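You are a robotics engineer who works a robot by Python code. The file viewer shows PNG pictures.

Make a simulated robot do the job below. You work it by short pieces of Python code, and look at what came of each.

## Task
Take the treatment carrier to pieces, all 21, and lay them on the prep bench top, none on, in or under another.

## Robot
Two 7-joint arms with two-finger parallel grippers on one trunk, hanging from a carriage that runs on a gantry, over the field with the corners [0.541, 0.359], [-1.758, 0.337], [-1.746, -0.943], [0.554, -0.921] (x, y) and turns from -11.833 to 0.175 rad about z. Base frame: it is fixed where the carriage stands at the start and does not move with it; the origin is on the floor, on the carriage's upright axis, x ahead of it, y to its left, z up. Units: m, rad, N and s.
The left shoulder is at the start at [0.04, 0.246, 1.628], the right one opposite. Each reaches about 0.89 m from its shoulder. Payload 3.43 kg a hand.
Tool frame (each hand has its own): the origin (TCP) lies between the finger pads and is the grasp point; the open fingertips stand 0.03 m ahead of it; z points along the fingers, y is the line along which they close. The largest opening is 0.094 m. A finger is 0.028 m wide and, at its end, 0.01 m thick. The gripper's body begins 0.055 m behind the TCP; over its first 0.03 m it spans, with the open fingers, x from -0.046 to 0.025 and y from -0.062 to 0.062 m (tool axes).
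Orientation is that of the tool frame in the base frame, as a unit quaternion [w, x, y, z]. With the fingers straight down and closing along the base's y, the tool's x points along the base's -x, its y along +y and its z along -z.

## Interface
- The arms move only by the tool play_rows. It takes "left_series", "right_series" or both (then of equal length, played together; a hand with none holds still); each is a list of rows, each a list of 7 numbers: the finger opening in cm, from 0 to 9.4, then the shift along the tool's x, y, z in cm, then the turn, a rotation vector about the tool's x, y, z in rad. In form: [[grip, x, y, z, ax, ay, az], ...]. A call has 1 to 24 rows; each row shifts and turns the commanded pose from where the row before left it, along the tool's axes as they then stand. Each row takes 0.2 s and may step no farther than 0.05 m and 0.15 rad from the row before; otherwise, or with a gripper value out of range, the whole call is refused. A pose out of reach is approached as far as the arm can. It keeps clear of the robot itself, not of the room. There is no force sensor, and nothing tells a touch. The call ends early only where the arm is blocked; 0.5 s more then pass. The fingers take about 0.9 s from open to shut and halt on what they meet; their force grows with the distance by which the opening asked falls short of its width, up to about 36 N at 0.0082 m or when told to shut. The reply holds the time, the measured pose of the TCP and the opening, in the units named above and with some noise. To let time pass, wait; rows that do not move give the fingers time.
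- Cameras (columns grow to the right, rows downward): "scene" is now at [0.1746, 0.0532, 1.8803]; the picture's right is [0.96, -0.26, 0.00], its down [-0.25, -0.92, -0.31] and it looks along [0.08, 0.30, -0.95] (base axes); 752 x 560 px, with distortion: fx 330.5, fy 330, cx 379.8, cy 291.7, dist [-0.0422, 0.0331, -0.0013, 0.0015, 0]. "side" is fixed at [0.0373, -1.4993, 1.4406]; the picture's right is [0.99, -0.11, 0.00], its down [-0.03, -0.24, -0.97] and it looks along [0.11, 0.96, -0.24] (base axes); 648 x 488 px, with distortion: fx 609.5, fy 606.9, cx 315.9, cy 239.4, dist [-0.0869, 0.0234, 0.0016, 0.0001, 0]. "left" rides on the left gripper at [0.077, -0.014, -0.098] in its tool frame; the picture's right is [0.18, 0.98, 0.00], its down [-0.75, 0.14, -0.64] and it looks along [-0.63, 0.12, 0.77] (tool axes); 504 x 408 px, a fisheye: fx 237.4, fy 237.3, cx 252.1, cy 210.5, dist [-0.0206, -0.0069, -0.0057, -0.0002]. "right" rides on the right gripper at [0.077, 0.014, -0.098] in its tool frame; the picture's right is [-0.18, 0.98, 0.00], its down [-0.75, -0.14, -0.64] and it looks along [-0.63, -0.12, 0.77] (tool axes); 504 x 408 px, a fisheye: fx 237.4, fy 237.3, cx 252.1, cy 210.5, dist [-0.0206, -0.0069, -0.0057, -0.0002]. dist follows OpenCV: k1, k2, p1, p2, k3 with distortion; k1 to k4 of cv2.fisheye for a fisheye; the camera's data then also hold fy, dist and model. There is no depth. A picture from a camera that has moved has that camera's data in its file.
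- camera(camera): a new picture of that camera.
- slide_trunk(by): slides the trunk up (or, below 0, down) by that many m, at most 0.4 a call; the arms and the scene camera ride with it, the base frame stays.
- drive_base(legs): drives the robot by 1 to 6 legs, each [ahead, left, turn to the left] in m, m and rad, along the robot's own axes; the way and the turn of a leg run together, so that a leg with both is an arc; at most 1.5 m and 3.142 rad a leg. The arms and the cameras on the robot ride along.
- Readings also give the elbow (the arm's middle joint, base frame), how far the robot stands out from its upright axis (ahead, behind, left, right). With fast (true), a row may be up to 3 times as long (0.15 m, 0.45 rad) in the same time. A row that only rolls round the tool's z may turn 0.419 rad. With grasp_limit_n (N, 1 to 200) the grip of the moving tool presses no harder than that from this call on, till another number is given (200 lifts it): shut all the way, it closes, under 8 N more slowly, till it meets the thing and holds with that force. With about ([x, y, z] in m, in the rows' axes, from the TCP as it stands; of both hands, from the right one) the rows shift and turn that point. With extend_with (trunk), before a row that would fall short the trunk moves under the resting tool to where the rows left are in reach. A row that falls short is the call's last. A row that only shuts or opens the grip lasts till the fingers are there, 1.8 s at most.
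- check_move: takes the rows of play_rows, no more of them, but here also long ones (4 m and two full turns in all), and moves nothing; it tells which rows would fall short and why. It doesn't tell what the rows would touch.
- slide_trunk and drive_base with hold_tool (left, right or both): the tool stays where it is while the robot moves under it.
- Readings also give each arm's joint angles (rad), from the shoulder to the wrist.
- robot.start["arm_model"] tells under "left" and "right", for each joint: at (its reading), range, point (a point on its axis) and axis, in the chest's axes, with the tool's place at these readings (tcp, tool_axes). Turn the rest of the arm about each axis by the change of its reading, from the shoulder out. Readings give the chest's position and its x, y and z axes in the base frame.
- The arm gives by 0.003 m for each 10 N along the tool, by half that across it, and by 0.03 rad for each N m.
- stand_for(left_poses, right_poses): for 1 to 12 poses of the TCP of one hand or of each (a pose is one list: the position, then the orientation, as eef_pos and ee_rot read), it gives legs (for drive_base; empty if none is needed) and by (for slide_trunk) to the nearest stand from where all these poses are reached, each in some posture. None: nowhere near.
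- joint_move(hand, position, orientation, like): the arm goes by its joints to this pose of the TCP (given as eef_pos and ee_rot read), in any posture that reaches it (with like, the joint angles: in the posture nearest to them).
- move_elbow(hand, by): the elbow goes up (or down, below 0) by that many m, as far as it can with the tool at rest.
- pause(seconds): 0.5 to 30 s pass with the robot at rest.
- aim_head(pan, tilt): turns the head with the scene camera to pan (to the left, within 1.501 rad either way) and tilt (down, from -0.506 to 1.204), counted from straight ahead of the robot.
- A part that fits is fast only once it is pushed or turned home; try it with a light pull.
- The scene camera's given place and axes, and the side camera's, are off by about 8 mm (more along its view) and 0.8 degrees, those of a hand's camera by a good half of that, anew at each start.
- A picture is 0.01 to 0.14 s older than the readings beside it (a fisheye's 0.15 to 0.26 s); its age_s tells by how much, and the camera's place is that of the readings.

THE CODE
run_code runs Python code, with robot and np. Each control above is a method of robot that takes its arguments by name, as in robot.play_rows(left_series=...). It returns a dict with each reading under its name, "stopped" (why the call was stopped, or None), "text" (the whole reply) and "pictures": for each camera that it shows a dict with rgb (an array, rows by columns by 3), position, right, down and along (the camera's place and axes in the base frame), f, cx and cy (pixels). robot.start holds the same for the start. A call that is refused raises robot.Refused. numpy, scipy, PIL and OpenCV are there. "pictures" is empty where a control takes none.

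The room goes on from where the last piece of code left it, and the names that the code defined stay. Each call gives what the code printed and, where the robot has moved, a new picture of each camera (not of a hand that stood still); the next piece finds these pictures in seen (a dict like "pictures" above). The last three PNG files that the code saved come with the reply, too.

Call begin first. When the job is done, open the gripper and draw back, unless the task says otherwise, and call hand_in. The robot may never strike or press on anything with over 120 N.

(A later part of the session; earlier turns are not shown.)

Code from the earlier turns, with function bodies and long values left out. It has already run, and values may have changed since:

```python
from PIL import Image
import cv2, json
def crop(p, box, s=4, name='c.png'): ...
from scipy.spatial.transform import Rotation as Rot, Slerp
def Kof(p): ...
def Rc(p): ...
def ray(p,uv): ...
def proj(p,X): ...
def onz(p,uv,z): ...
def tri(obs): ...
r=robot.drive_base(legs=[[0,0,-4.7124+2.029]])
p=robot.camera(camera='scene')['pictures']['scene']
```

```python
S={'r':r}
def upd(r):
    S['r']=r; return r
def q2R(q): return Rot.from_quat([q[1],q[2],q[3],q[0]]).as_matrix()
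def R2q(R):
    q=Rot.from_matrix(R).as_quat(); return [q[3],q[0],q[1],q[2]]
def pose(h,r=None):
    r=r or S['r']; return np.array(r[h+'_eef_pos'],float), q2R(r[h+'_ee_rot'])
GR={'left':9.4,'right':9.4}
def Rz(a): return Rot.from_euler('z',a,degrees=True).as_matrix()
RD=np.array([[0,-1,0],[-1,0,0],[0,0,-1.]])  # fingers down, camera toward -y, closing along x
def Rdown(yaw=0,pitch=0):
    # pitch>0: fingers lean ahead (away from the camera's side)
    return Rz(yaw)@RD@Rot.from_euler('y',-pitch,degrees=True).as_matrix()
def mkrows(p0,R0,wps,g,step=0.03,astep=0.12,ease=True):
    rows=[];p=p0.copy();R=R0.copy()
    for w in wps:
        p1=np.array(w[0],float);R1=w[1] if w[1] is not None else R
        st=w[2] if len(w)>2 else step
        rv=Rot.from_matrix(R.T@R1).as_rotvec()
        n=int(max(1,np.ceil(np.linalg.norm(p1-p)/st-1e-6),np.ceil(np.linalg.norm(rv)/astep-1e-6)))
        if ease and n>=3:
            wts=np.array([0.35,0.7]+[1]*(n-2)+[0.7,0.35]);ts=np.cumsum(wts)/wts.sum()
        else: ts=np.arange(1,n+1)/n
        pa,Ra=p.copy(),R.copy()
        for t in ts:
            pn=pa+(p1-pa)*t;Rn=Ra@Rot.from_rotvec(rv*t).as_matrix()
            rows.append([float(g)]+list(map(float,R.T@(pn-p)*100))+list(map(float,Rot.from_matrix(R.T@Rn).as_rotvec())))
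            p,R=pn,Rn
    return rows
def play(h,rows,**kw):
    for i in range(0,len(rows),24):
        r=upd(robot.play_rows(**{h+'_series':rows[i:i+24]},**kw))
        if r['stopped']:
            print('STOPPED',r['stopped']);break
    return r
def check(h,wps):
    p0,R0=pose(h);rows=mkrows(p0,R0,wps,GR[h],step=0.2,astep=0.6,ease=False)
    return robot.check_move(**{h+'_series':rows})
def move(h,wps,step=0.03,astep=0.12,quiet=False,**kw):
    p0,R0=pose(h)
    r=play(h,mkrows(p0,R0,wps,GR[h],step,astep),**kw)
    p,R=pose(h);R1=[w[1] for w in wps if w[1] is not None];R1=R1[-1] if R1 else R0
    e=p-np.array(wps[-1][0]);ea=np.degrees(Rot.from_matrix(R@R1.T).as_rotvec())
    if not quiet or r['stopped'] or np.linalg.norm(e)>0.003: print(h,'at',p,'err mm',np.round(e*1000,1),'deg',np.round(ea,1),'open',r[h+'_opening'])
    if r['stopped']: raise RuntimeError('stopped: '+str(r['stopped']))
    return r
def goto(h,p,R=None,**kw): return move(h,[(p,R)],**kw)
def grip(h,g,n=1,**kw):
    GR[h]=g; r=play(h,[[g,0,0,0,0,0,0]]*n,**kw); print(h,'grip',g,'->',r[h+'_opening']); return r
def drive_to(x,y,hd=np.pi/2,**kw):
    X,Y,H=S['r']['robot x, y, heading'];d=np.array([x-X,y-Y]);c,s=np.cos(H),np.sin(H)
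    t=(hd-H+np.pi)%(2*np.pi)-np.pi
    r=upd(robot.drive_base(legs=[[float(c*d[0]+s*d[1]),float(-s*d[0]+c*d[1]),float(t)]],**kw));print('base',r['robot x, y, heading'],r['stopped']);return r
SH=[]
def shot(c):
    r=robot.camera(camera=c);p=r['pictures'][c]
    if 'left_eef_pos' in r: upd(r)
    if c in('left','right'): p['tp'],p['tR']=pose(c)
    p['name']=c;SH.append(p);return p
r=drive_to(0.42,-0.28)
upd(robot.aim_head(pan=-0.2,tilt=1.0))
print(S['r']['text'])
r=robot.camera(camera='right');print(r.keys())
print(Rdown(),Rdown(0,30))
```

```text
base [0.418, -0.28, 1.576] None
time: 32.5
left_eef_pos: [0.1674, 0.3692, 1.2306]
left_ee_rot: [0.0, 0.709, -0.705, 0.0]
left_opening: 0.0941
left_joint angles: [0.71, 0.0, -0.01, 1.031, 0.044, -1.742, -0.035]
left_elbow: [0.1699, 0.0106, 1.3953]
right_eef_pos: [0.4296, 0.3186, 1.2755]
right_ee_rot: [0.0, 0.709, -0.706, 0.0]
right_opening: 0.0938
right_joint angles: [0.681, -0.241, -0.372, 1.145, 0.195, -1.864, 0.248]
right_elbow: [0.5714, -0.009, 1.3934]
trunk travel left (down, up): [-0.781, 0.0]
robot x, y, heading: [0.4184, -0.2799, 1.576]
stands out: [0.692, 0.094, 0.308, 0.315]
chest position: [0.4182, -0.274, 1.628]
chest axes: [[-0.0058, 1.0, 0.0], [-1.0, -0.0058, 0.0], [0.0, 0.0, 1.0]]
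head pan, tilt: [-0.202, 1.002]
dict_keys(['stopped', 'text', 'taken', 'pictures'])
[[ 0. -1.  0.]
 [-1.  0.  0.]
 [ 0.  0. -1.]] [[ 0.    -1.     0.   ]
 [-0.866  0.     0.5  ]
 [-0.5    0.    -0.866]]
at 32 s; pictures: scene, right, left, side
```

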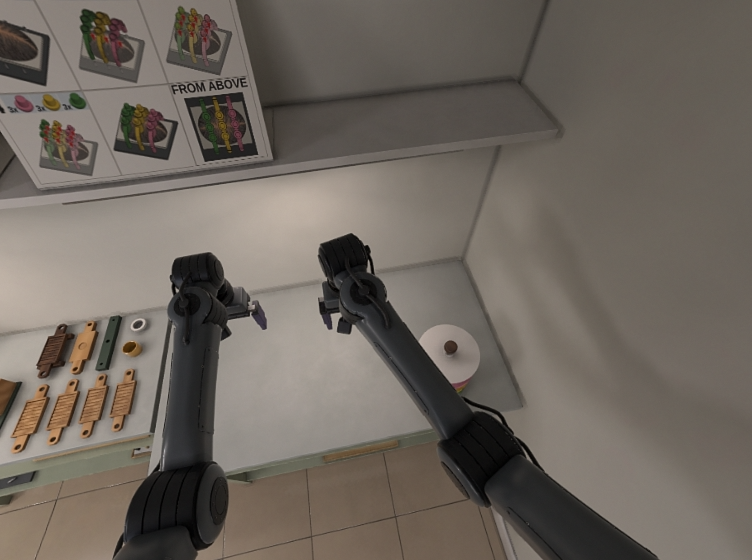

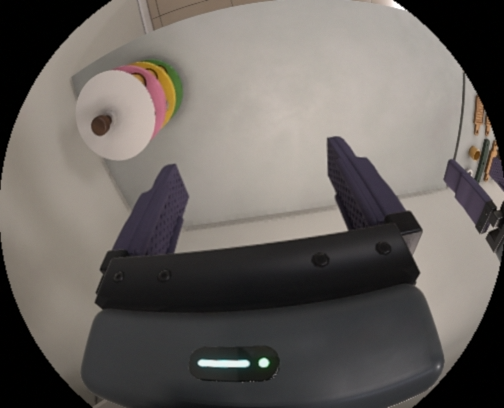

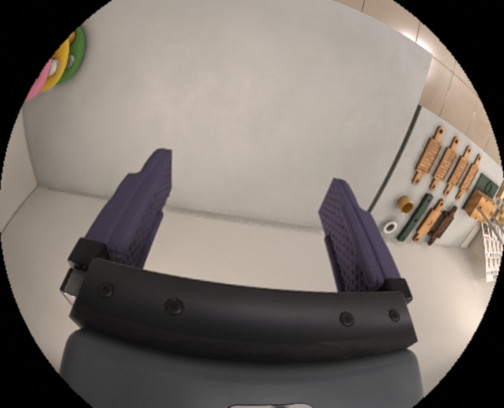

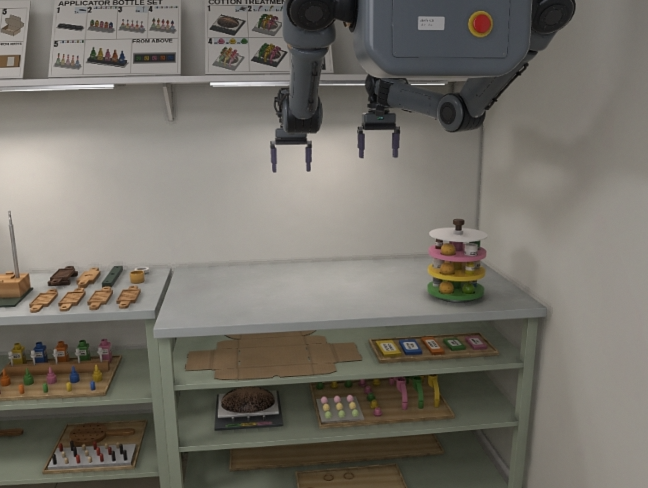

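```python
r=upd(robot.slide_trunk(by=-0.2,hold_tool='both'));print(r['text'])
c=check('right',[((0.685,0.27,1.2),Rdown()),((0.685,0.27,1.13),Rdown())]);print(c['text'])
```

```text
time: 33.3
left_eef_pos: [0.1674, 0.3694, 1.231]
left_ee_rot: [0.0, 0.709, -0.705, 0.0]
left_opening: 0.0941
left_joint angles: [0.712, 0.0, -0.012, 1.042, 0.044, -1.754, -0.035]
left_elbow: [0.1681, 0.0089, 1.3871]
right_eef_pos: [0.4292, 0.3202, 1.2761]
right_ee_rot: [-0.001, 0.709, -0.706, -0.001]
right_opening: 0.0938
right_joint angles: [0.684, -0.239, -0.374, 1.154, 0.199, -1.874, 0.246]
right_elbow: [0.57, -0.0038, 1.3896]
right hand out of reach, approached as far as the arm can: row 1
trunk travel left (down, up): [-0.777, 0.004]
robot x, y, heading: [0.4184, -0.2799, 1.576]
stands out: [0.692, 0.094, 0.308, 0.315]
chest position: [0.4183, -0.2749, 1.6232]
chest axes: [[-0.0058, 1.0, 0.0002], [-1.0, -0.0058, 0.0], [0.0, -0.0002, 1.0]]
head pan, tilt: [-0.202, 1.002]
right hand would fall short: row 2 (row 2: the arm would meet the robot's body; short by 0.021 m and 0.0 rad; another posture of the arm reaches the last pose; with extend_with the robot looks for a place from which the rows are in reach)
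at 33 s; pictures: scene, side
```

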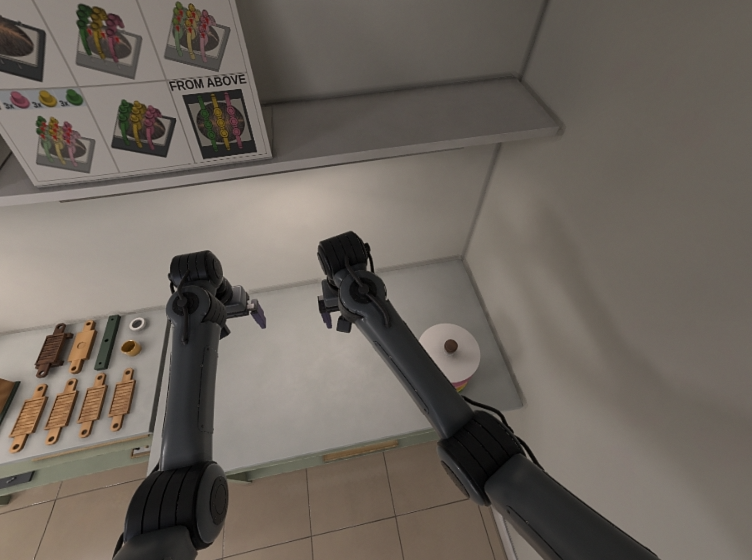

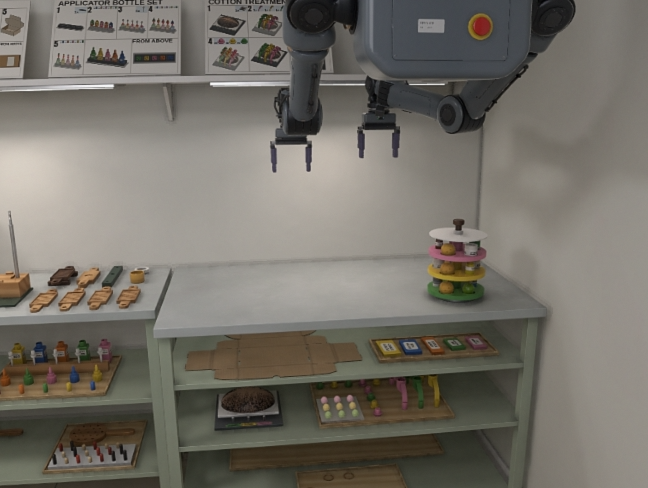

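```python
r=upd(robot.joint_move(hand='right',position=[0.66,0.30,1.23],orientation=R2q(Rdown()),like=[0.7,0.1,0.1,1.1,0,-1.75,0]));print(r['text'])
for w in [((0.685,0.27,1.12),Rdown()),((0.685,0.20,1.12),Rdown()),((0.685,0.20,1.10),Rdown(0,30))]:
    print(check('right',[w])['text'])
```

```text
Traceback (most recent call last):
  File "code10", line 2, in <module>
    r=upd(robot.joint_move(hand='right',position=[0.66,0.30,1.23],orientation=R2q(Rdown()),like=[0.7,0.1,0.1,1.1,0,-1.75,0]));print(r['text'])
          ~~~~~~~~~~~~~~~~^^^^^^^^^^^^^^^^^^^^^^^^^^^^^^^^^^^^^^^^^^^^^^^^^^^^^^^^^^^^^^^^^^^^^^^^^^^^^^^^^^^^^^^^^^^^^^^^^^
Refused: it found no way there; nothing moved
at 33 s; pictures: scene, side
```

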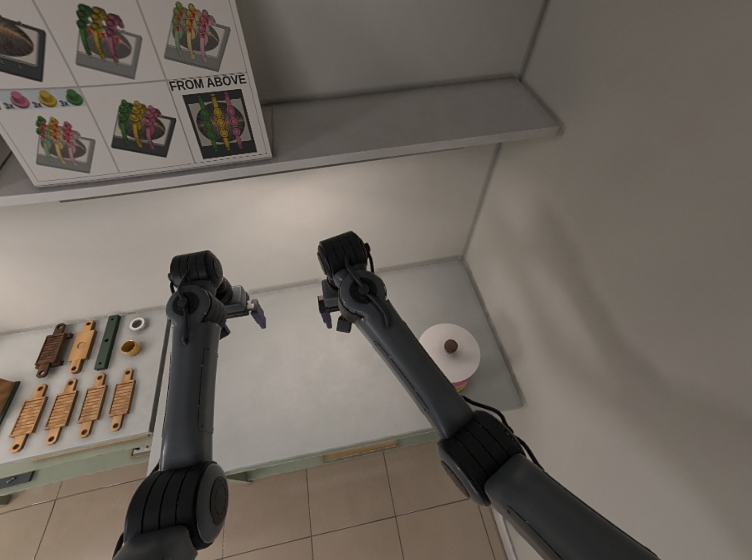

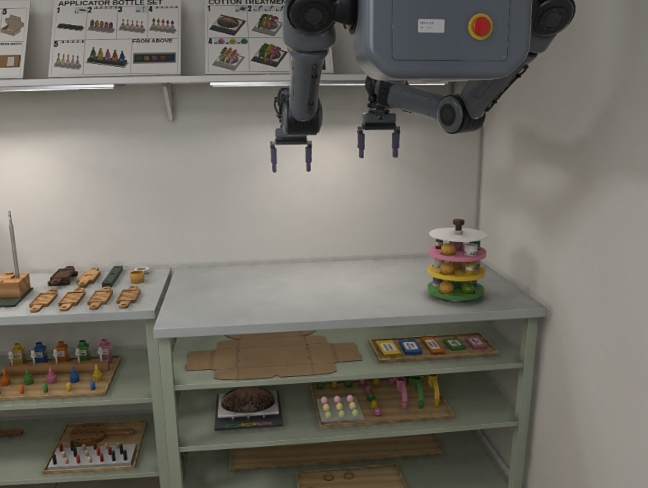

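```python
for wps in [[((0.43,0.32,1.15),Rdown())],[((0.43,0.32,1.15),Rdown()),((0.685,0.27,1.13),Rdown())],[((0.43,0.32,1.15),Rdown()),((0.685,0.27,1.13),Rdown()),((0.685,0.2,1.12),Rdown())],[((0.43,0.32,1.0),Rdown())],[((0.43,0.32,0.85),Rdown())]]:
    print(check('right',wps)['text'])
```

```text
every row is in reach
every row is in reach
every row is in reach
right hand would fall short: row 2 (row 2: the arm is stretched; short by 0.067 m and 0.0 rad; the last pose is in reach with the trunk moved by -0.2 m; with extend_with the robot looks for a place from which the rows are in reach)
right hand would fall short: row 2, 3 (row 2: the arm is stretched; short by 0.075 m and 0.0 rad; the last pose is in reach with the trunk moved by -0.35 m; with extend_with the robot looks for a place from which the rows are in reach)
at 33 s; pictures: scene, side
```

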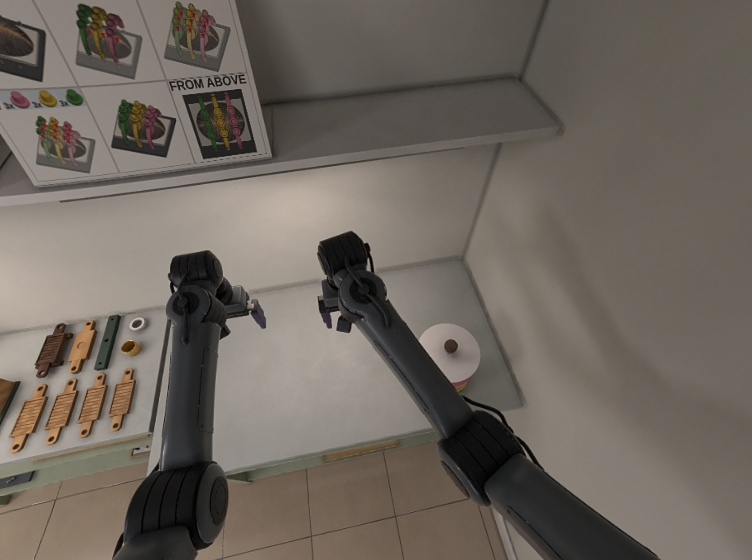

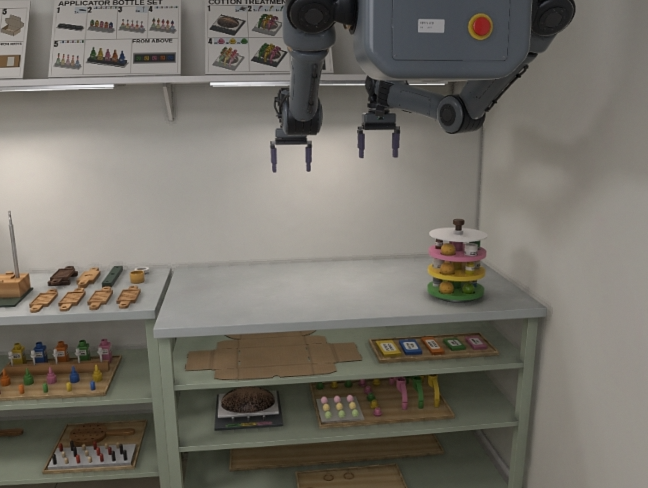

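```python
move('right',[((0.43,0.32,1.15),Rdown()),((0.685,0.29,1.14),Rdown())])
C=[shot('right')]
for p,R in [((0.685,0.22,1.12),Rdown()),((0.62,0.26,1.12),Rdown(-40)),((0.685,0.29,1.11),Rdown(-80)),((0.72,0.26,1.12),Rdown(40)),((0.685,0.29,1.11),Rdown(80)),((0.685,0.25,1.12),Rdown(0,25))]:
    t=check('right',[(p,R)])['text']
    if 'every row' not in t: print(t);continue
    goto('right',p,R);upd(robot.pause(seconds=0.5));C.append(shot('right'))
def sheet(L,name='a.png',nc=3,s=1):
    ims=[(p['rgb'] if isinstance(p,dict) else p) for p in L]
    while len(ims)%nc: ims.append(np.zeros_like(ims[0]))
    im=Image.fromarray(np.vstack([np.hstack(ims[i:i+nc]) for i in range(0,len(ims),nc)]))
    if s!=1: im=im.resize((int(im.width*s),int(im.height*s)),Image.LANCZOS)
    im.save(name)
sheet(C)
print(S['r']['text'])
```

```text
right at [0.6853 0.2873 1.1391] err mm [ 0.3 -2.7 -0.9] deg [0.  0.  0.5] open 0.0938
right at [0.6847 0.2194 1.1199] err mm [-0.3 -0.6 -0.1] deg [0. 0. 0.] open 0.0938
right at [0.6193 0.2622 1.1208] err mm [-0.7  2.2  0.8] deg [-0.1 -0.  -0.2] open 0.0938
right at [0.6859 0.2888 1.1095] err mm [ 0.9 -1.2 -0.5] deg [-0.   0.2 -0.2] open 0.0938
right at [0.7197 0.2599 1.1201] err mm [-0.3 -0.1  0.1] deg [ 0.4  0.1 -0.1] open 0.0938
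right at [0.6849 0.2897 1.1118] err mm [-0.1 -0.3  1.8] deg [-0.1 -0.1  0.2] open 0.0938
right at [0.6856 0.2502 1.1187] err mm [ 0.6  0.2 -1.3] deg [-0.2  0.  -0.1] open 0.0938
time: 55.3
left_eef_pos: [0.167, 0.3692, 1.2306]
left_ee_rot: [0.0, 0.709, -0.705, 0.0]
left_opening: 0.0941
left_joint angles: [0.712, 0.002, -0.01, 1.042, 0.044, -1.754, -0.035]
left_elbow: [0.1681, 0.0089, 1.3871]
right_eef_pos: [0.6856, 0.2505, 1.1188]
right_ee_rot: [-0.153, 0.691, -0.691, -0.151]
right_opening: 0.0938
right_joint angles: [0.035, -0.044, 0.093, 1.641, 0.023, -1.239, -0.12]
right_elbow: [0.6536, -0.1905, 1.2823]
trunk travel left (down, up): [-0.777, 0.004]
robot x, y, heading: [0.4184, -0.2799, 1.576]
stands out: [0.692, 0.094, 0.309, 0.332]
chest position: [0.4183, -0.275, 1.6232]
chest axes: [[-0.0058, 1.0, 0.0], [-1.0, -0.0058, 0.0], [0.0, 0.0, 1.0]]
head pan, tilt: [-0.202, 1.002]
at 55 s; pictures: scene, right, side, a.png
```

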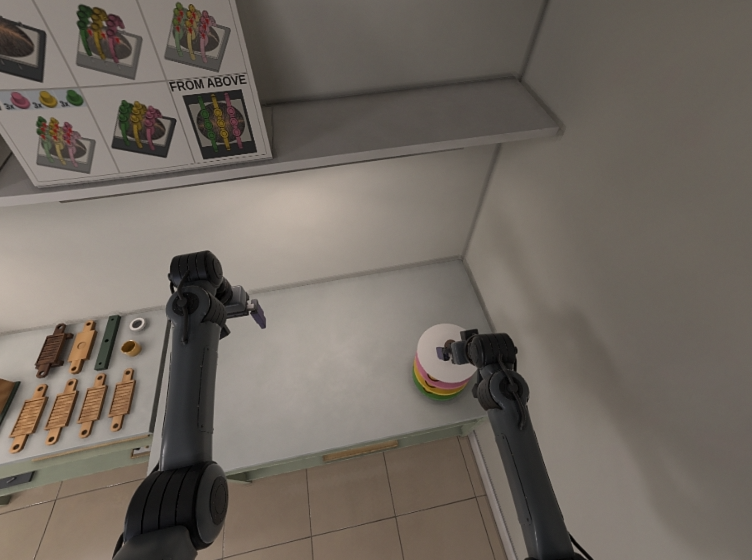

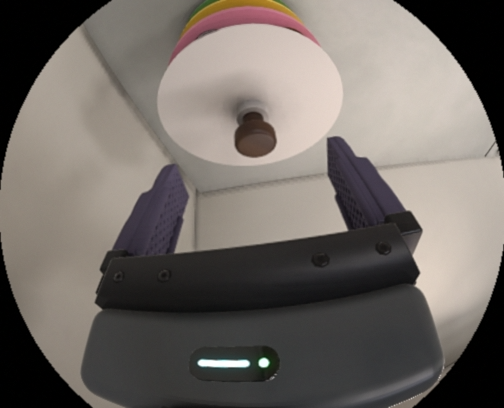

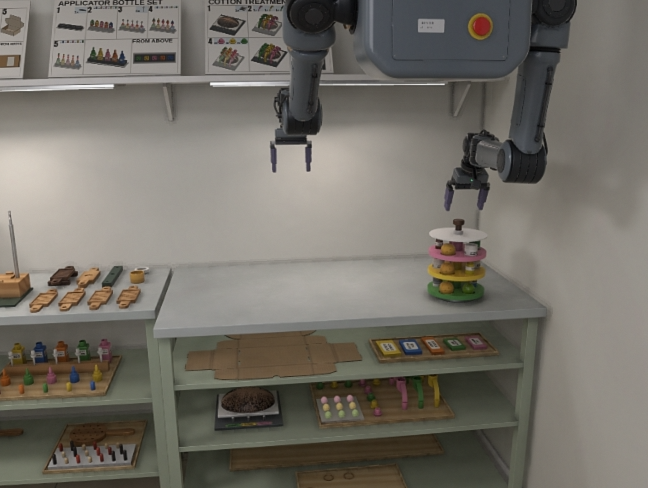

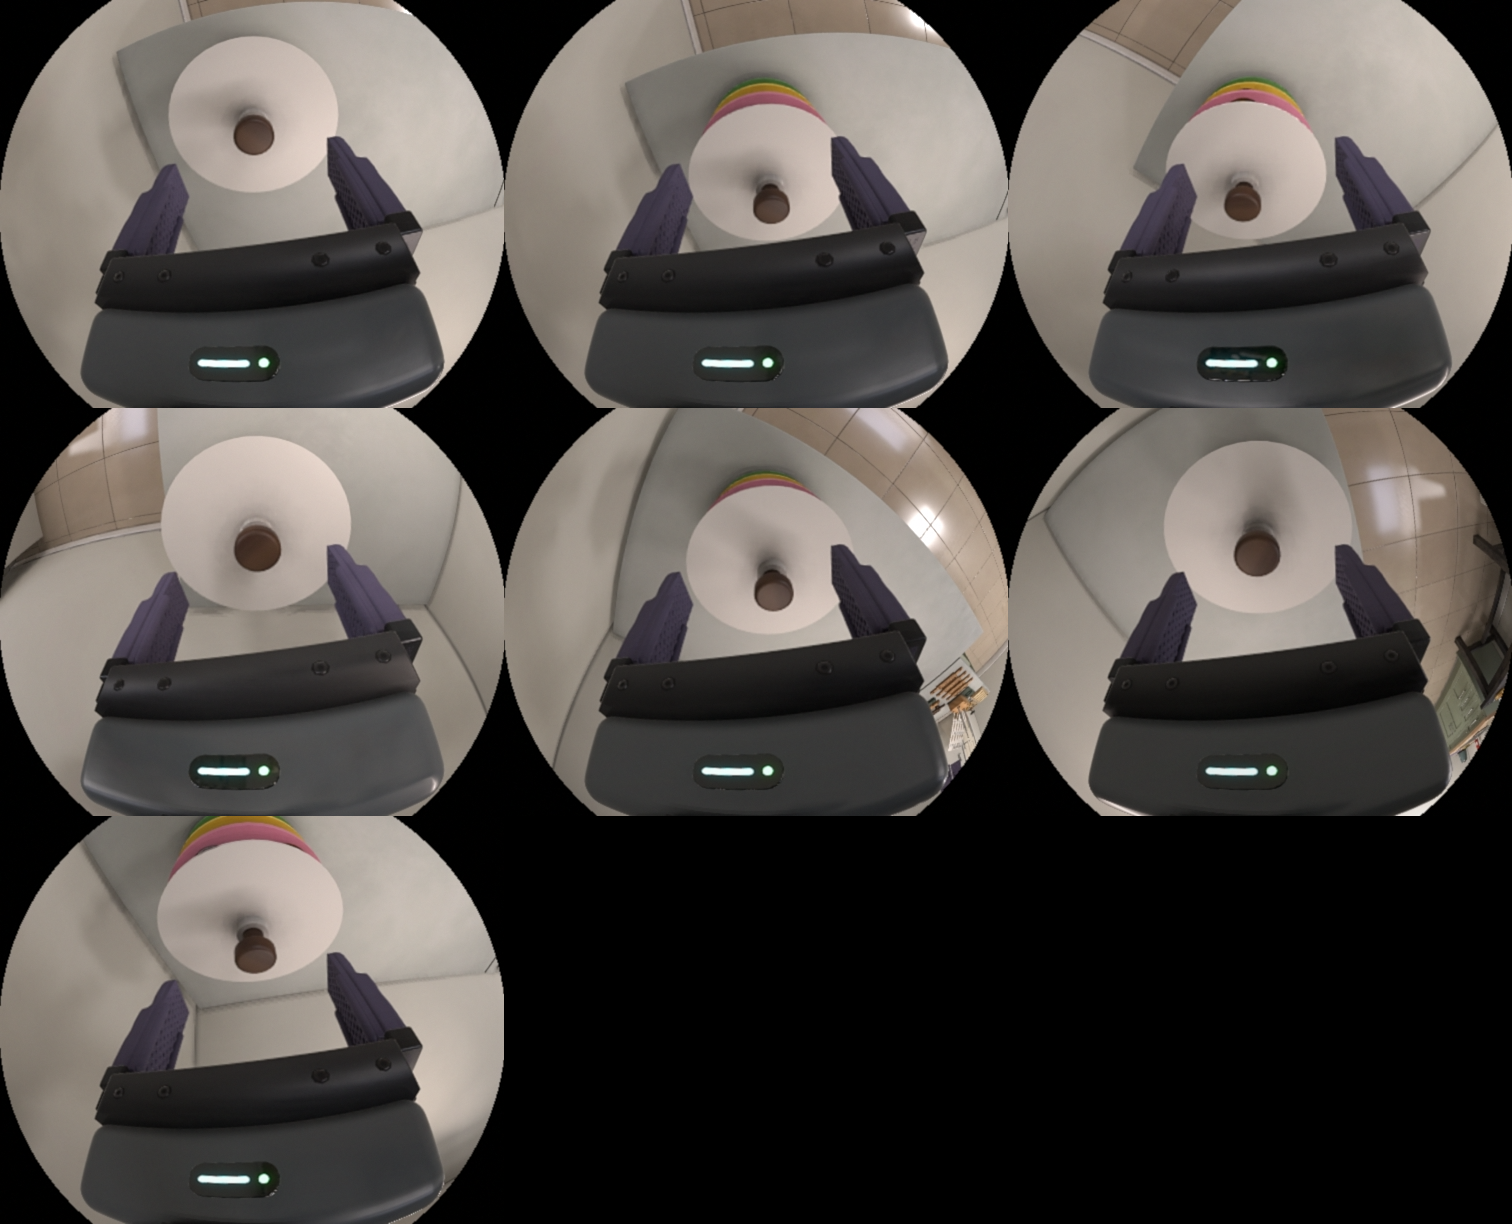

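```python
def safe(h,wps,**kw):
    t=check(h,wps)['text']
    if 'every row' not in t: raise RuntimeError(t)
    return move(h,wps,**kw)
def look(h='right',n=1):
    upd(robot.pause(seconds=0.5));p=shot(h)
    if n>1:
        a=[p['rgb'].astype(float)]+[robot.camera(camera=h)['pictures'][h]['rgb'].astype(float) for i in range(n-1)]
        p['rgb']=np.mean(a,0).round().astype(np.uint8)
    return p
def virt(p,target,half=0.1,size=900,up=(0,0,1)):
    # pinhole view from the same place, aimed at target, upright
    a=np.array(target,float)-p['position'];D=np.linalg.norm(a);a/=D
    rt=np.cross(a,up);rt/=np.linalg.norm(rt);dn=np.cross(a,rt);f=size/2/(half/D)
    u,v=np.meshgrid(np.arange(size)-size/2,np.arange(size)-size/2)
    X=p['position']+a*D+(u[...,None]*rt+v[...,None]*dn)/f*D
    uv=proj(p,X.reshape(-1,3)).reshape(size,size,2).astype(np.float32)
    im=cv2.remap(p['rgb'],uv[...,0],uv[...,1],cv2.INTER_CUBIC)
    return dict(rgb=im,position=p['position'],right=rt,down=dn,along=a,f=f,fy=f,cx=size/2,cy=size/2,dist=np.zeros(5),model='radial')
safe('right',[((0.685,0.13,1.12),Rdown(0,35)),((0.685,0.13,1.05),Rdown(0,45))]);C.append(look(n=3))
safe('right',[((0.685,0.13,0.98),Rdown(0,45))]);C.append(look(n=3))
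Image.fromarray(virt(C[-2],(0.685,0.29,0.97),0.12)['rgb']).save('a.png')
Image.fromarray(virt(C[-1],(0.685,0.29,0.92),0.15)['rgb']).save('b.png')
```

```text
right at [0.6832 0.1302 1.0494] err mm [-1.8  0.2 -0.6] deg [-0.   0.3  0. ] open 0.0938
right at [0.6864 0.1314 0.9808] err mm [1.4 1.4 0.8] deg [0.1 0.3 0.1] open 0.0938
at 60 s; pictures: scene, right, side, a.png, b.png
```

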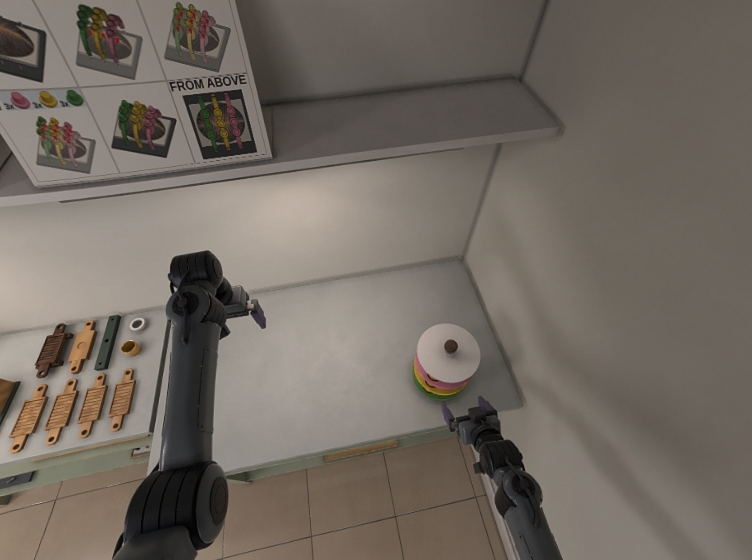

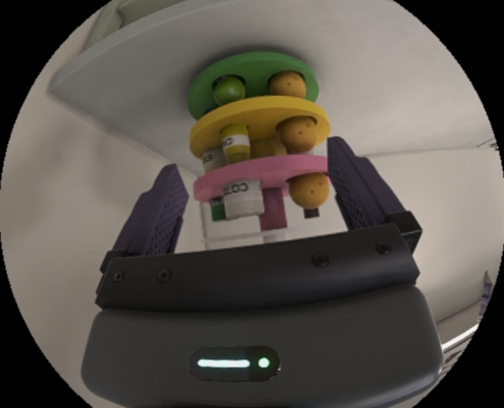

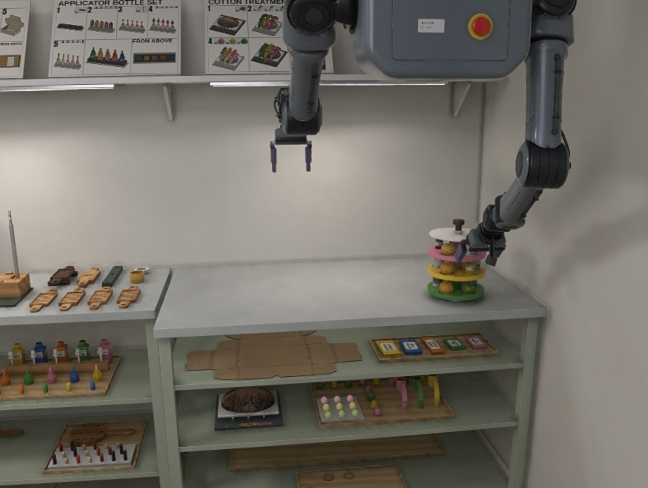

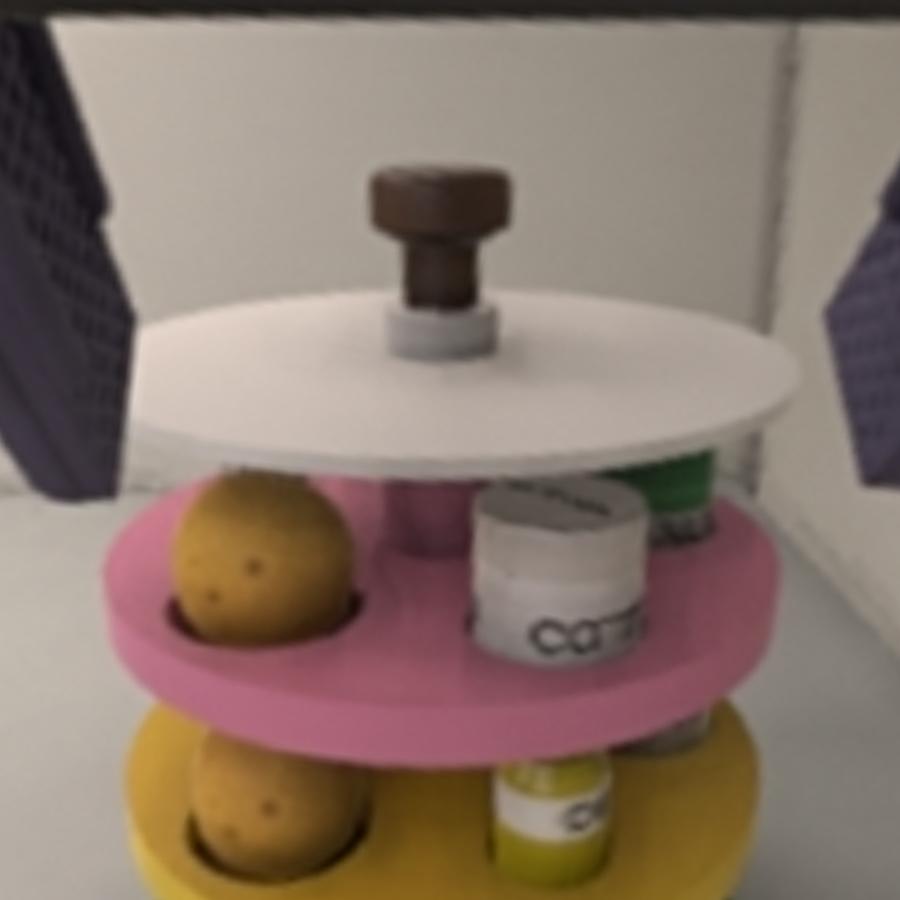

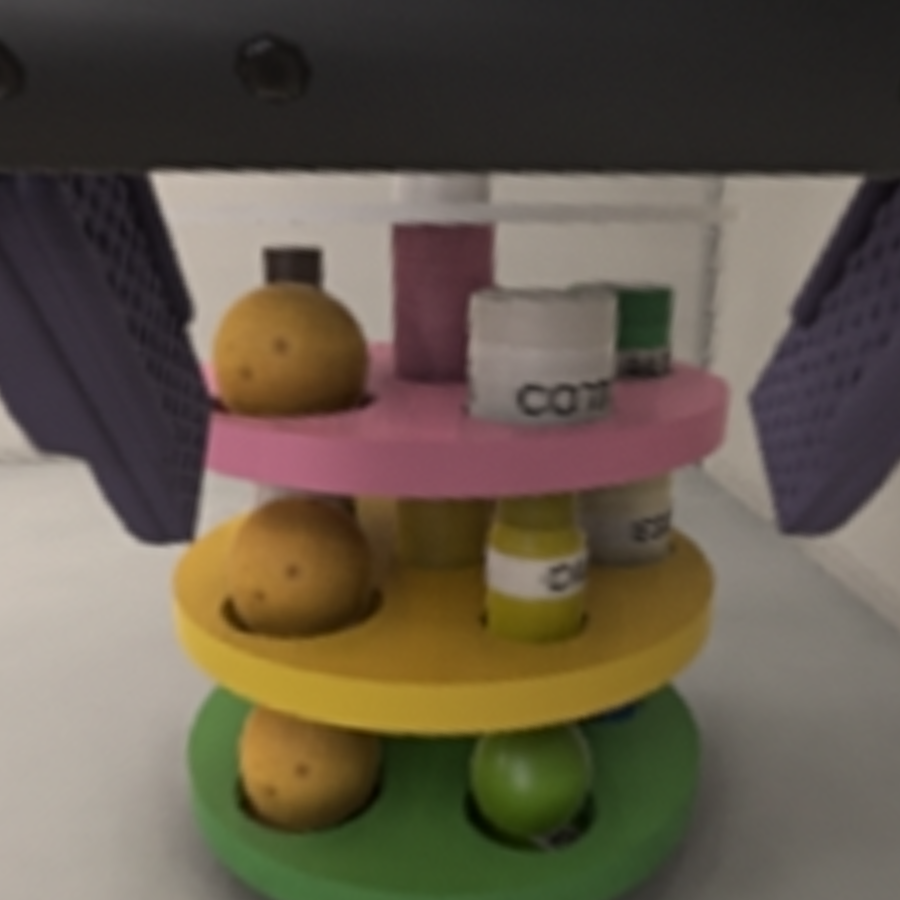

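```python
from scipy.optimize import least_squares
from scipy.ndimage import map_coordinates, gaussian_filter
# nominal mount
for p in C[:9]:
    print(p['tR'].T@(p['position']-p['tp']), np.round(Rot.from_matrix(p['tR'].T@Rc(p)).as_rotvec(),4))
MR={'right':Rot.from_matrix([p['tR'].T@Rc(p) for p in C]).mean().as_matrix()}
def corr(p,x):
    q=dict(p);R=Rc(p)
    q['position']=p['position']+R@x[:3];R2=R@Rot.from_rotvec(x[3:6]).as_matrix()
    q['right'],q['down'],q['along']=R2.T;return q
def circ(c,r,n=90):
    a=np.arange(n)*2*np.pi/n;return np.c_[c[0]+r*np.cos(a),c[1]+r*np.sin(a),np.full(n,c[2])]
def lidmask(p):
    a=gaussian_filter(p['rgb'].astype(float),(0.7,0.7,0));return a
def edges(p,c,r,w=6,thr=3,n=120):
    U=proj(p,circ(c,r,n));T=np.roll(U,-1,0)-np.roll(U,1,0);T/=np.linalg.norm(T,axis=1,keepdims=True);N=np.c_[T[:,1],-T[:,0]]
    a=lidmask(p);s=np.arange(-w,w+.01,0.25);out=[]
    for u,nn in zip(U,N):
        pts=u+s[:,None]*nn
        if pts.min()<2 or pts[:,0].max()>a.shape[1]-3 or pts[:,1].max()>a.shape[0]-3: continue
        v=np.stack([map_coordinates(a[...,k],[pts[:,1],pts[:,0]],order=1) for k in range(3)],1)
        g=np.linalg.norm(v[4:]-v[:-4],axis=1);i=g.argmax()
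        if g[i]>thr and 0<i<len(g)-1: out.append(pts[i+2])
    return np.array(out)
def cres(p,E,c,r):
    X=onz(p,E,c[2]);d=np.hypot(X[:,0]-c[0],X[:,1]-c[1])-r
    return d
x=np.r_[np.zeros(6),0.685,0.292,0.992,0.089]
for it,w in enumerate([9,5,3,2.5]):
    E=[edges(corr(p,x),x[6:9],x[9],w,thr=8) for p in C[:8]]
    def f(x): return np.concatenate([cres(corr(p,x),e,x[6:9],x[9])*1000 for p,e in zip(C[:7],E)]+[x[:3]/0.004,x[3:6]/0.008])
    o=least_squares(f,x,loss='soft_l1' if it<2 else 'cauchy',f_scale=0.7,x_scale=0.01);x=o.x
    print(x,np.median(np.abs(o.fun)),[len(e) for e in E])
def draw(p,items,name=None,s=3,box=None):
    im=cv2.resize(p['rgb'],None,fx=s,fy=s,interpolation=cv2.INTER_CUBIC)
    for X,col in items:
        for u in np.atleast_2d(proj(p,X)):
            if np.all(np.abs(u)<5000): cv2.circle(im,(int(round((u[0]+.5)*s-.5)),int(round((u[1]+.5)*s-.5))),1,col,-1)
    if box: im=im[box[1]*s:box[3]*s,box[0]*s:box[2]*s]
    if name: Image.fromarray(im).save(name)
    return im
sheet([draw(corr(p,x),[(circ(x[6:9],x[9]),(255,0,0))],s=2,box=(130,0,380,260)) for p in C[:9]])
```

```text
[ 0.0762  0.0145 -0.0967] [-0.5055 -0.6099  1.6794]
[ 0.0766  0.0156 -0.0966] [-0.5082 -0.6117  1.6781]
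[ 0.0782  0.0142 -0.0977] [-0.5069 -0.609   1.6775]
[ 0.0772  0.0143 -0.0991] [-0.5054 -0.6085  1.6775]
[ 0.0759  0.0153 -0.0983] [-0.5062 -0.6091  1.6759]
[ 0.0778  0.0144 -0.0963] [-0.5064 -0.6105  1.6762]
[ 0.0774  0.0148 -0.0976] [-0.5093 -0.6091  1.6766]
[ 0.0769  0.0132 -0.0971] [-0.5074 -0.6086  1.6749]
[ 0.078   0.0151 -0.097 ] [-0.5043 -0.6106  1.6768]
[-0.0007  0.0066  0.0021  0.0062  0.0023  0.0054  0.6837  0.2926  1.0021  0.0899] 0.633870487012772 [119, 110, 101, 115, 108, 115, 117, 116]
[-0.0001  0.0059  0.0006  0.0018 -0.      0.0047  0.6836  0.2926  1.0021  0.0904] 0.5353043324146587 [117, 105, 104, 114, 96, 110, 118, 95]
[-0.0003  0.0054 -0.0005 -0.0021 -0.0002  0.0059  0.6837  0.2926  1.0024  0.0908] 0.4995767740254148 [116, 97, 106, 114, 104, 108, 120, 73]
[-0.0003  0.0054 -0.0006 -0.0023 -0.0003  0.0053  0.6837  0.2926  1.0022  0.0909] 0.4748801301382305 [116, 88, 106, 113, 99, 107, 120, 75]
at 60 s; pictures: a.png
```

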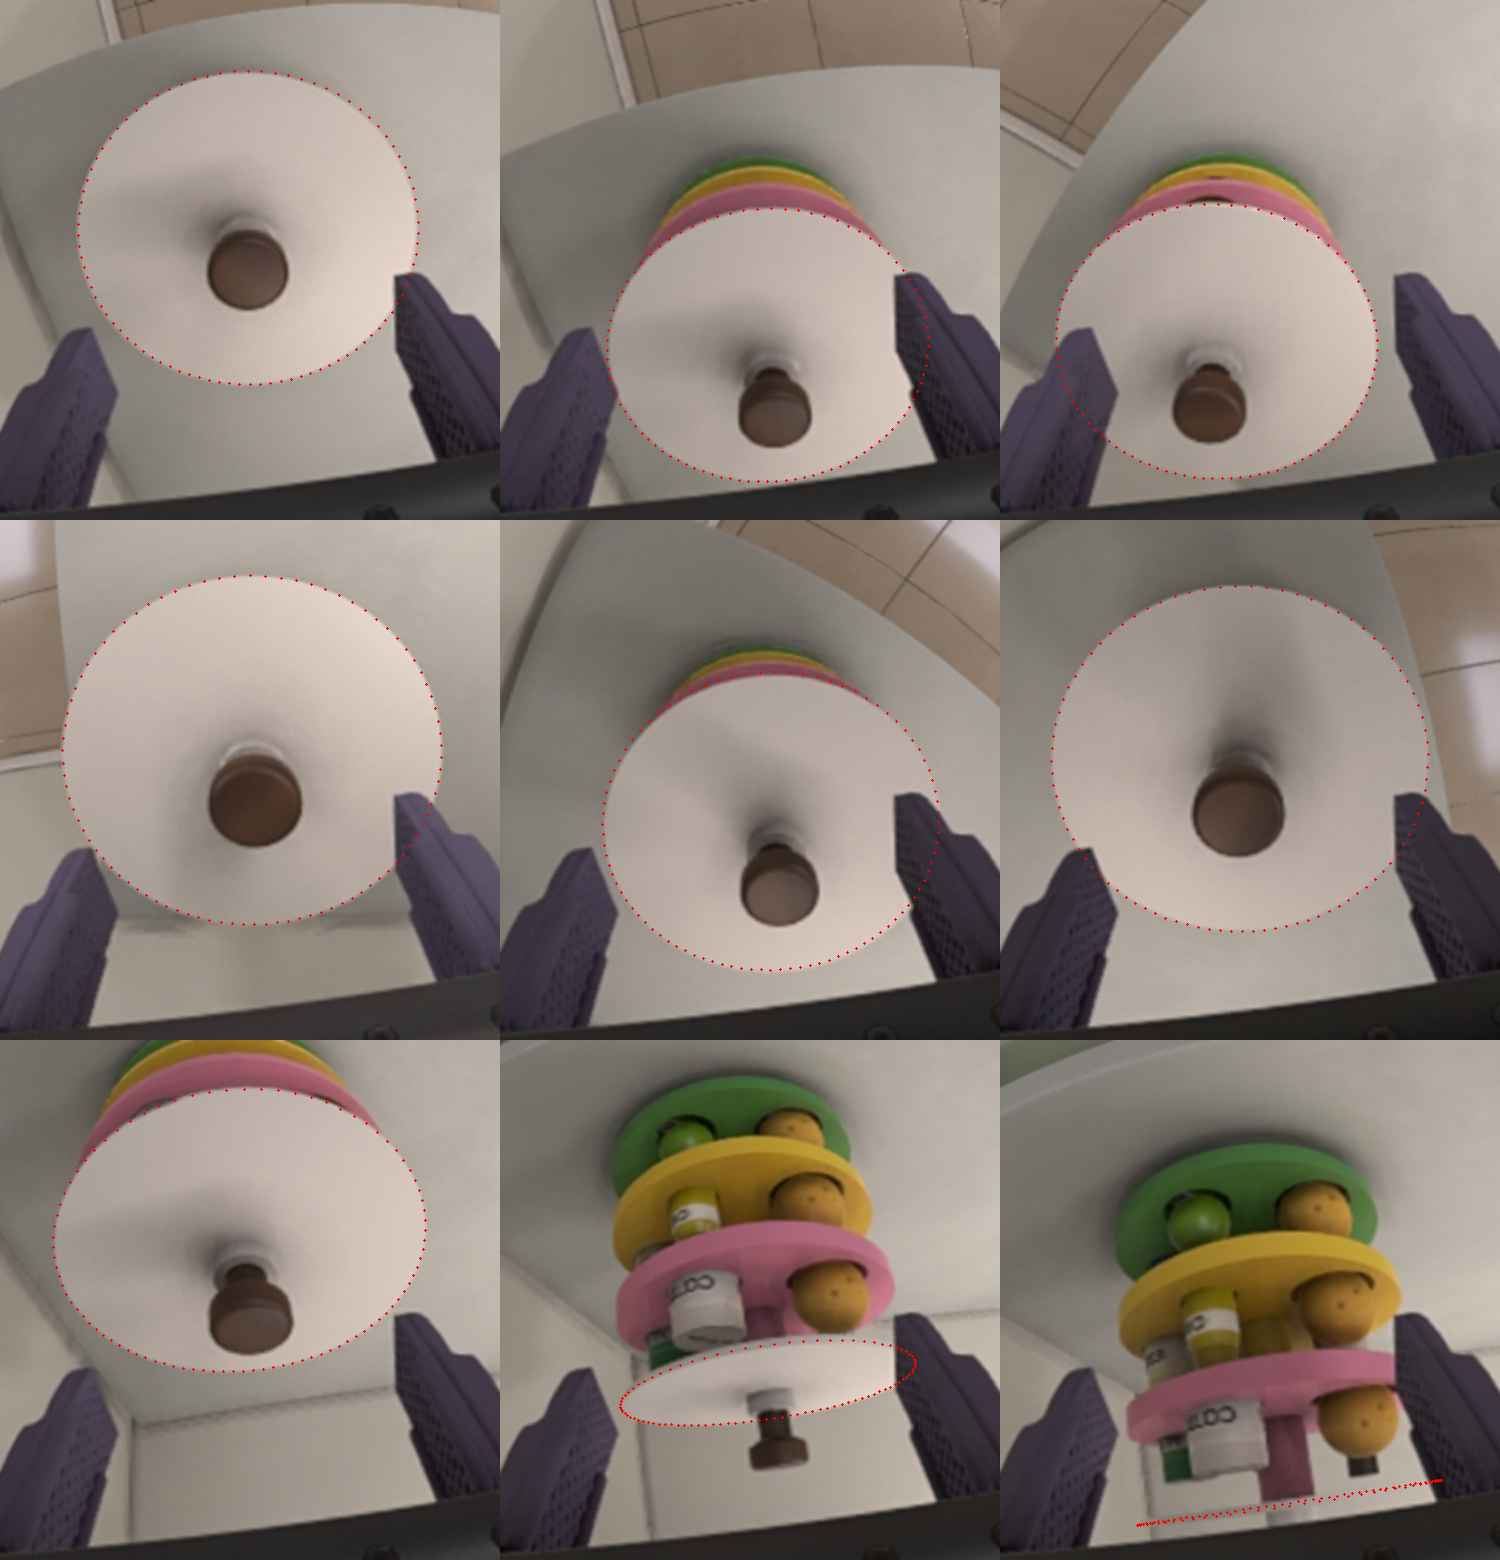

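```python
def ledges(p,A,B,w=5,thr=5,n=60):
    X=np.linspace(A,B,n);U=proj(p,X);T=np.gradient(U,axis=0);T/=np.linalg.norm(T,axis=1,keepdims=True);N=np.c_[T[:,1],-T[:,0]]
    a=lidmask(p);s=np.arange(-w,w+.01,0.25);out=[]
    for u,nn in zip(U,N):
        pts=u+s[:,None]*nn
        if pts.min()<2 or pts[:,0].max()>a.shape[1]-3 or pts[:,1].max()>a.shape[0]-3 or np.hypot(u[0]-252,u[1]-206)>238: continue
        v=np.stack([map_coordinates(a[...,k],[pts[:,1],pts[:,0]],order=1) for k in range(3)],1)
        if v.mean(1).min()<85: continue
        g=np.linalg.norm(v[4:]-v[:-4],axis=1);i=g.argmax()
        if g[i]>thr and 0<i<len(g)-1: out.append(pts[i+2])
    return np.array(out).reshape(-1,2)
cc=[corr(p,x) for p in C]
FR=tri([(cc[0],(116,53)),(cc[1],(121,83)),(cc[2],(125,166)),(cc[8],(47,90))]);print(FR)
BR=tri([(cc[4],(108,225)),(cc[5],(38,107)),(cc[3],(427,197)),(cc[6],(197,192))]);print(BR)
FLc=onz(cc[4],(982-504,640-408),0.80);print(FLc)
A=FR[0];B=np.array([FLc[0],FLc[1],A[2]])
sheet([draw(p,[(np.linspace(A,B,80),(255,0,0)),(np.linspace(A,BR[0],40),(0,0,255))],s=1) for p in cc[:9]])
```

```text
(array([0.9236, 0.1373, 0.7942]), [array([ 0.8, -1.6]), array([-0.8,  0.1]), array([-0. ,  1.9]), array([ 1.6, -1.7])])
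(array([0.9169, 0.7514, 0.8004]), [array([ 0.4, -1.6]), array([-2. ,  0.2]), array([-1.4, -0.3]), array([1.9, 0.8])])
[-0.311   0.1524  0.8   ]
at 60 s; pictures: a.png
```

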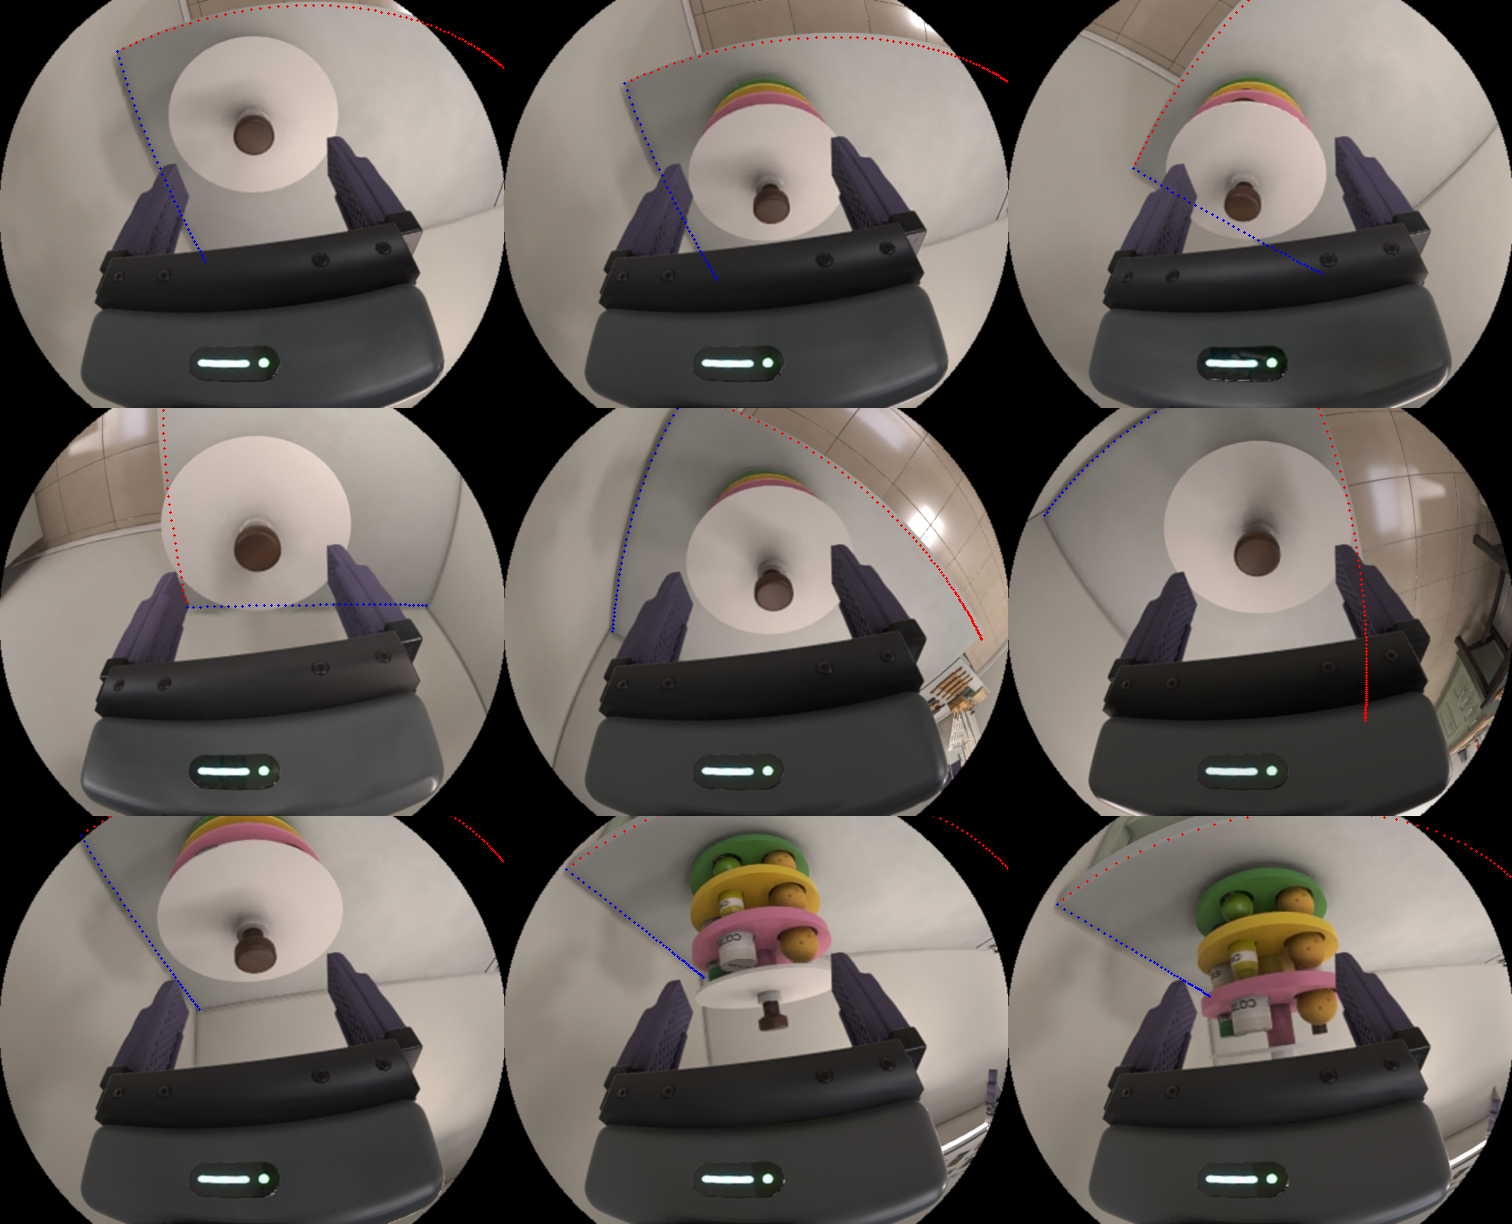

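```python
y=np.r_[x,0.80,0.137,0.0]   # bench z, front y at x=0.9, slope
segs={0:(0.86,0.45),1:(0.86,0.3),2:(0.85,0.55),3:(0.58,0.45),4:(0.7,-0.1),5:(0.62,0.5)}
for it,w in enumerate([8,4,3]):
    fe=lambda xx:np.array([xx,y[11]+y[12]*(xx-0.9),y[10]])
    LE={i:ledges(corr(C[i],y),fe(a),fe(b),w) for i,(a,b) in segs.items()}
    def f(y):
        o=[cres(corr(p,y),e,y[6:9],y[9])*1000 for p,e in zip(C[:7],E)]
        for i,e in LE.items():
            if len(e)<2: continue
            q=corr(C[i],y);A=np.array([0.9,y[11],y[10]]);n=np.cross(A-q['position'],[1,y[12],0]);n/=np.linalg.norm(n)
            o.append(ray(q,e)@n*237)
        return np.concatenate(o+[y[:3]/0.004,y[3:6]/0.008])
    o=least_squares(f,y,loss='cauchy',f_scale=0.7,x_scale=0.01);y=o.x
    print(y,np.median(np.abs(o.fun)),{i:len(e) for i,e in LE.items()})
XC={'right':y[:6].copy()}
def cal(p): return corr(p,XC[p['name']]) if p.get('name') in XC else p
def ortho(p,c,e1,e2,h1,h2,size=900,grid=0.01,lab=True):
    # resample onto plane through c spanned by e1 (right), e2 (up)
    c=np.array(c,float);e1=np.array(e1,float);e2=np.array(e2,float);sc=size/2/max(h1,h2);W=int(2*h1*sc);H=int(2*h2*sc)
    u,v=np.meshgrid((np.arange(W)-W/2)/sc,(H/2-np.arange(H))/sc)
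    uv=proj(p,(c+u[...,None]*e1+v[...,None]*e2).reshape(-1,3)).reshape(H,W,2).astype(np.float32)
    im=cv2.remap(p['rgb'],uv[...,0],uv[...,1],cv2.INTER_CUBIC)
    if grid:
        ov=im.copy();a0=c@e1;b0=c@e2
        for a in np.arange(np.ceil((a0-h1)/grid),(a0+h1)/grid):
            X=int(round((a*grid-a0)*sc+W/2));cv2.line(ov,(X,0),(X,H),(0,255,255),1)
            if a%2==0: cv2.putText(im,'%.2f'%(a*grid),(X-15,12),0,0.4,(255,255,0),1);cv2.putText(ov,'%.2f'%(a*grid),(X-15,12),0,0.4,(255,255,0),1)
        for b in np.arange(np.ceil((b0-h2)/grid),(b0+h2)/grid):
            Y=int(round(H/2-(b*grid-b0)*sc));cv2.line(ov,(0,Y),(W,Y),(0,255,255),1)
            if b%2==0: cv2.putText(im,'%.2f'%(b*grid),(2,Y+4),0,0.4,(255,255,0),1);cv2.putText(ov,'%.2f'%(b*grid),(2,Y+4),0,0.4,(255,255,0),1)
        im=cv2.addWeighted(im,0.75,ov,0.25,0)
    return im
AX=y[6:8].copy()
Image.fromarray(ortho(cal(C[7]),(AX[0],AX[1],1.0),(1,0,0),(0,0,1),0.1,0.07,1200)).save('a.png')
Image.fromarray(ortho(cal(C[8]),(AX[0],AX[1],0.89),(1,0,0),(0,0,1),0.11,0.14,1200)).save('b.png')
```

```text
[-0.0004  0.0056 -0.0007 -0.0015  0.0002  0.0056  0.6837  0.2926  1.0022  0.0909  0.797   0.1357  0.0069] 0.3345713555265406 {0: 26, 1: 59, 2: 59, 3: 37, 4: 55, 5: 40}
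[-0.0004  0.0055 -0.0007 -0.0017  0.0001  0.0055  0.6837  0.2926  1.0022  0.0909  0.7973  0.1358  0.0068] 0.305437646359194 {0: 30, 1: 58, 2: 58, 3: 38, 4: 53, 5: 50}
[-0.0004  0.0055 -0.0007 -0.0017  0.0001  0.0056  0.6837  0.2926  1.0022  0.0909  0.7973  0.1358  0.0068] 0.30345770164157126 {0: 31, 1: 58, 2: 58, 3: 38, 4: 53, 5: 52}
at 60 s; pictures: a.png, b.png
```

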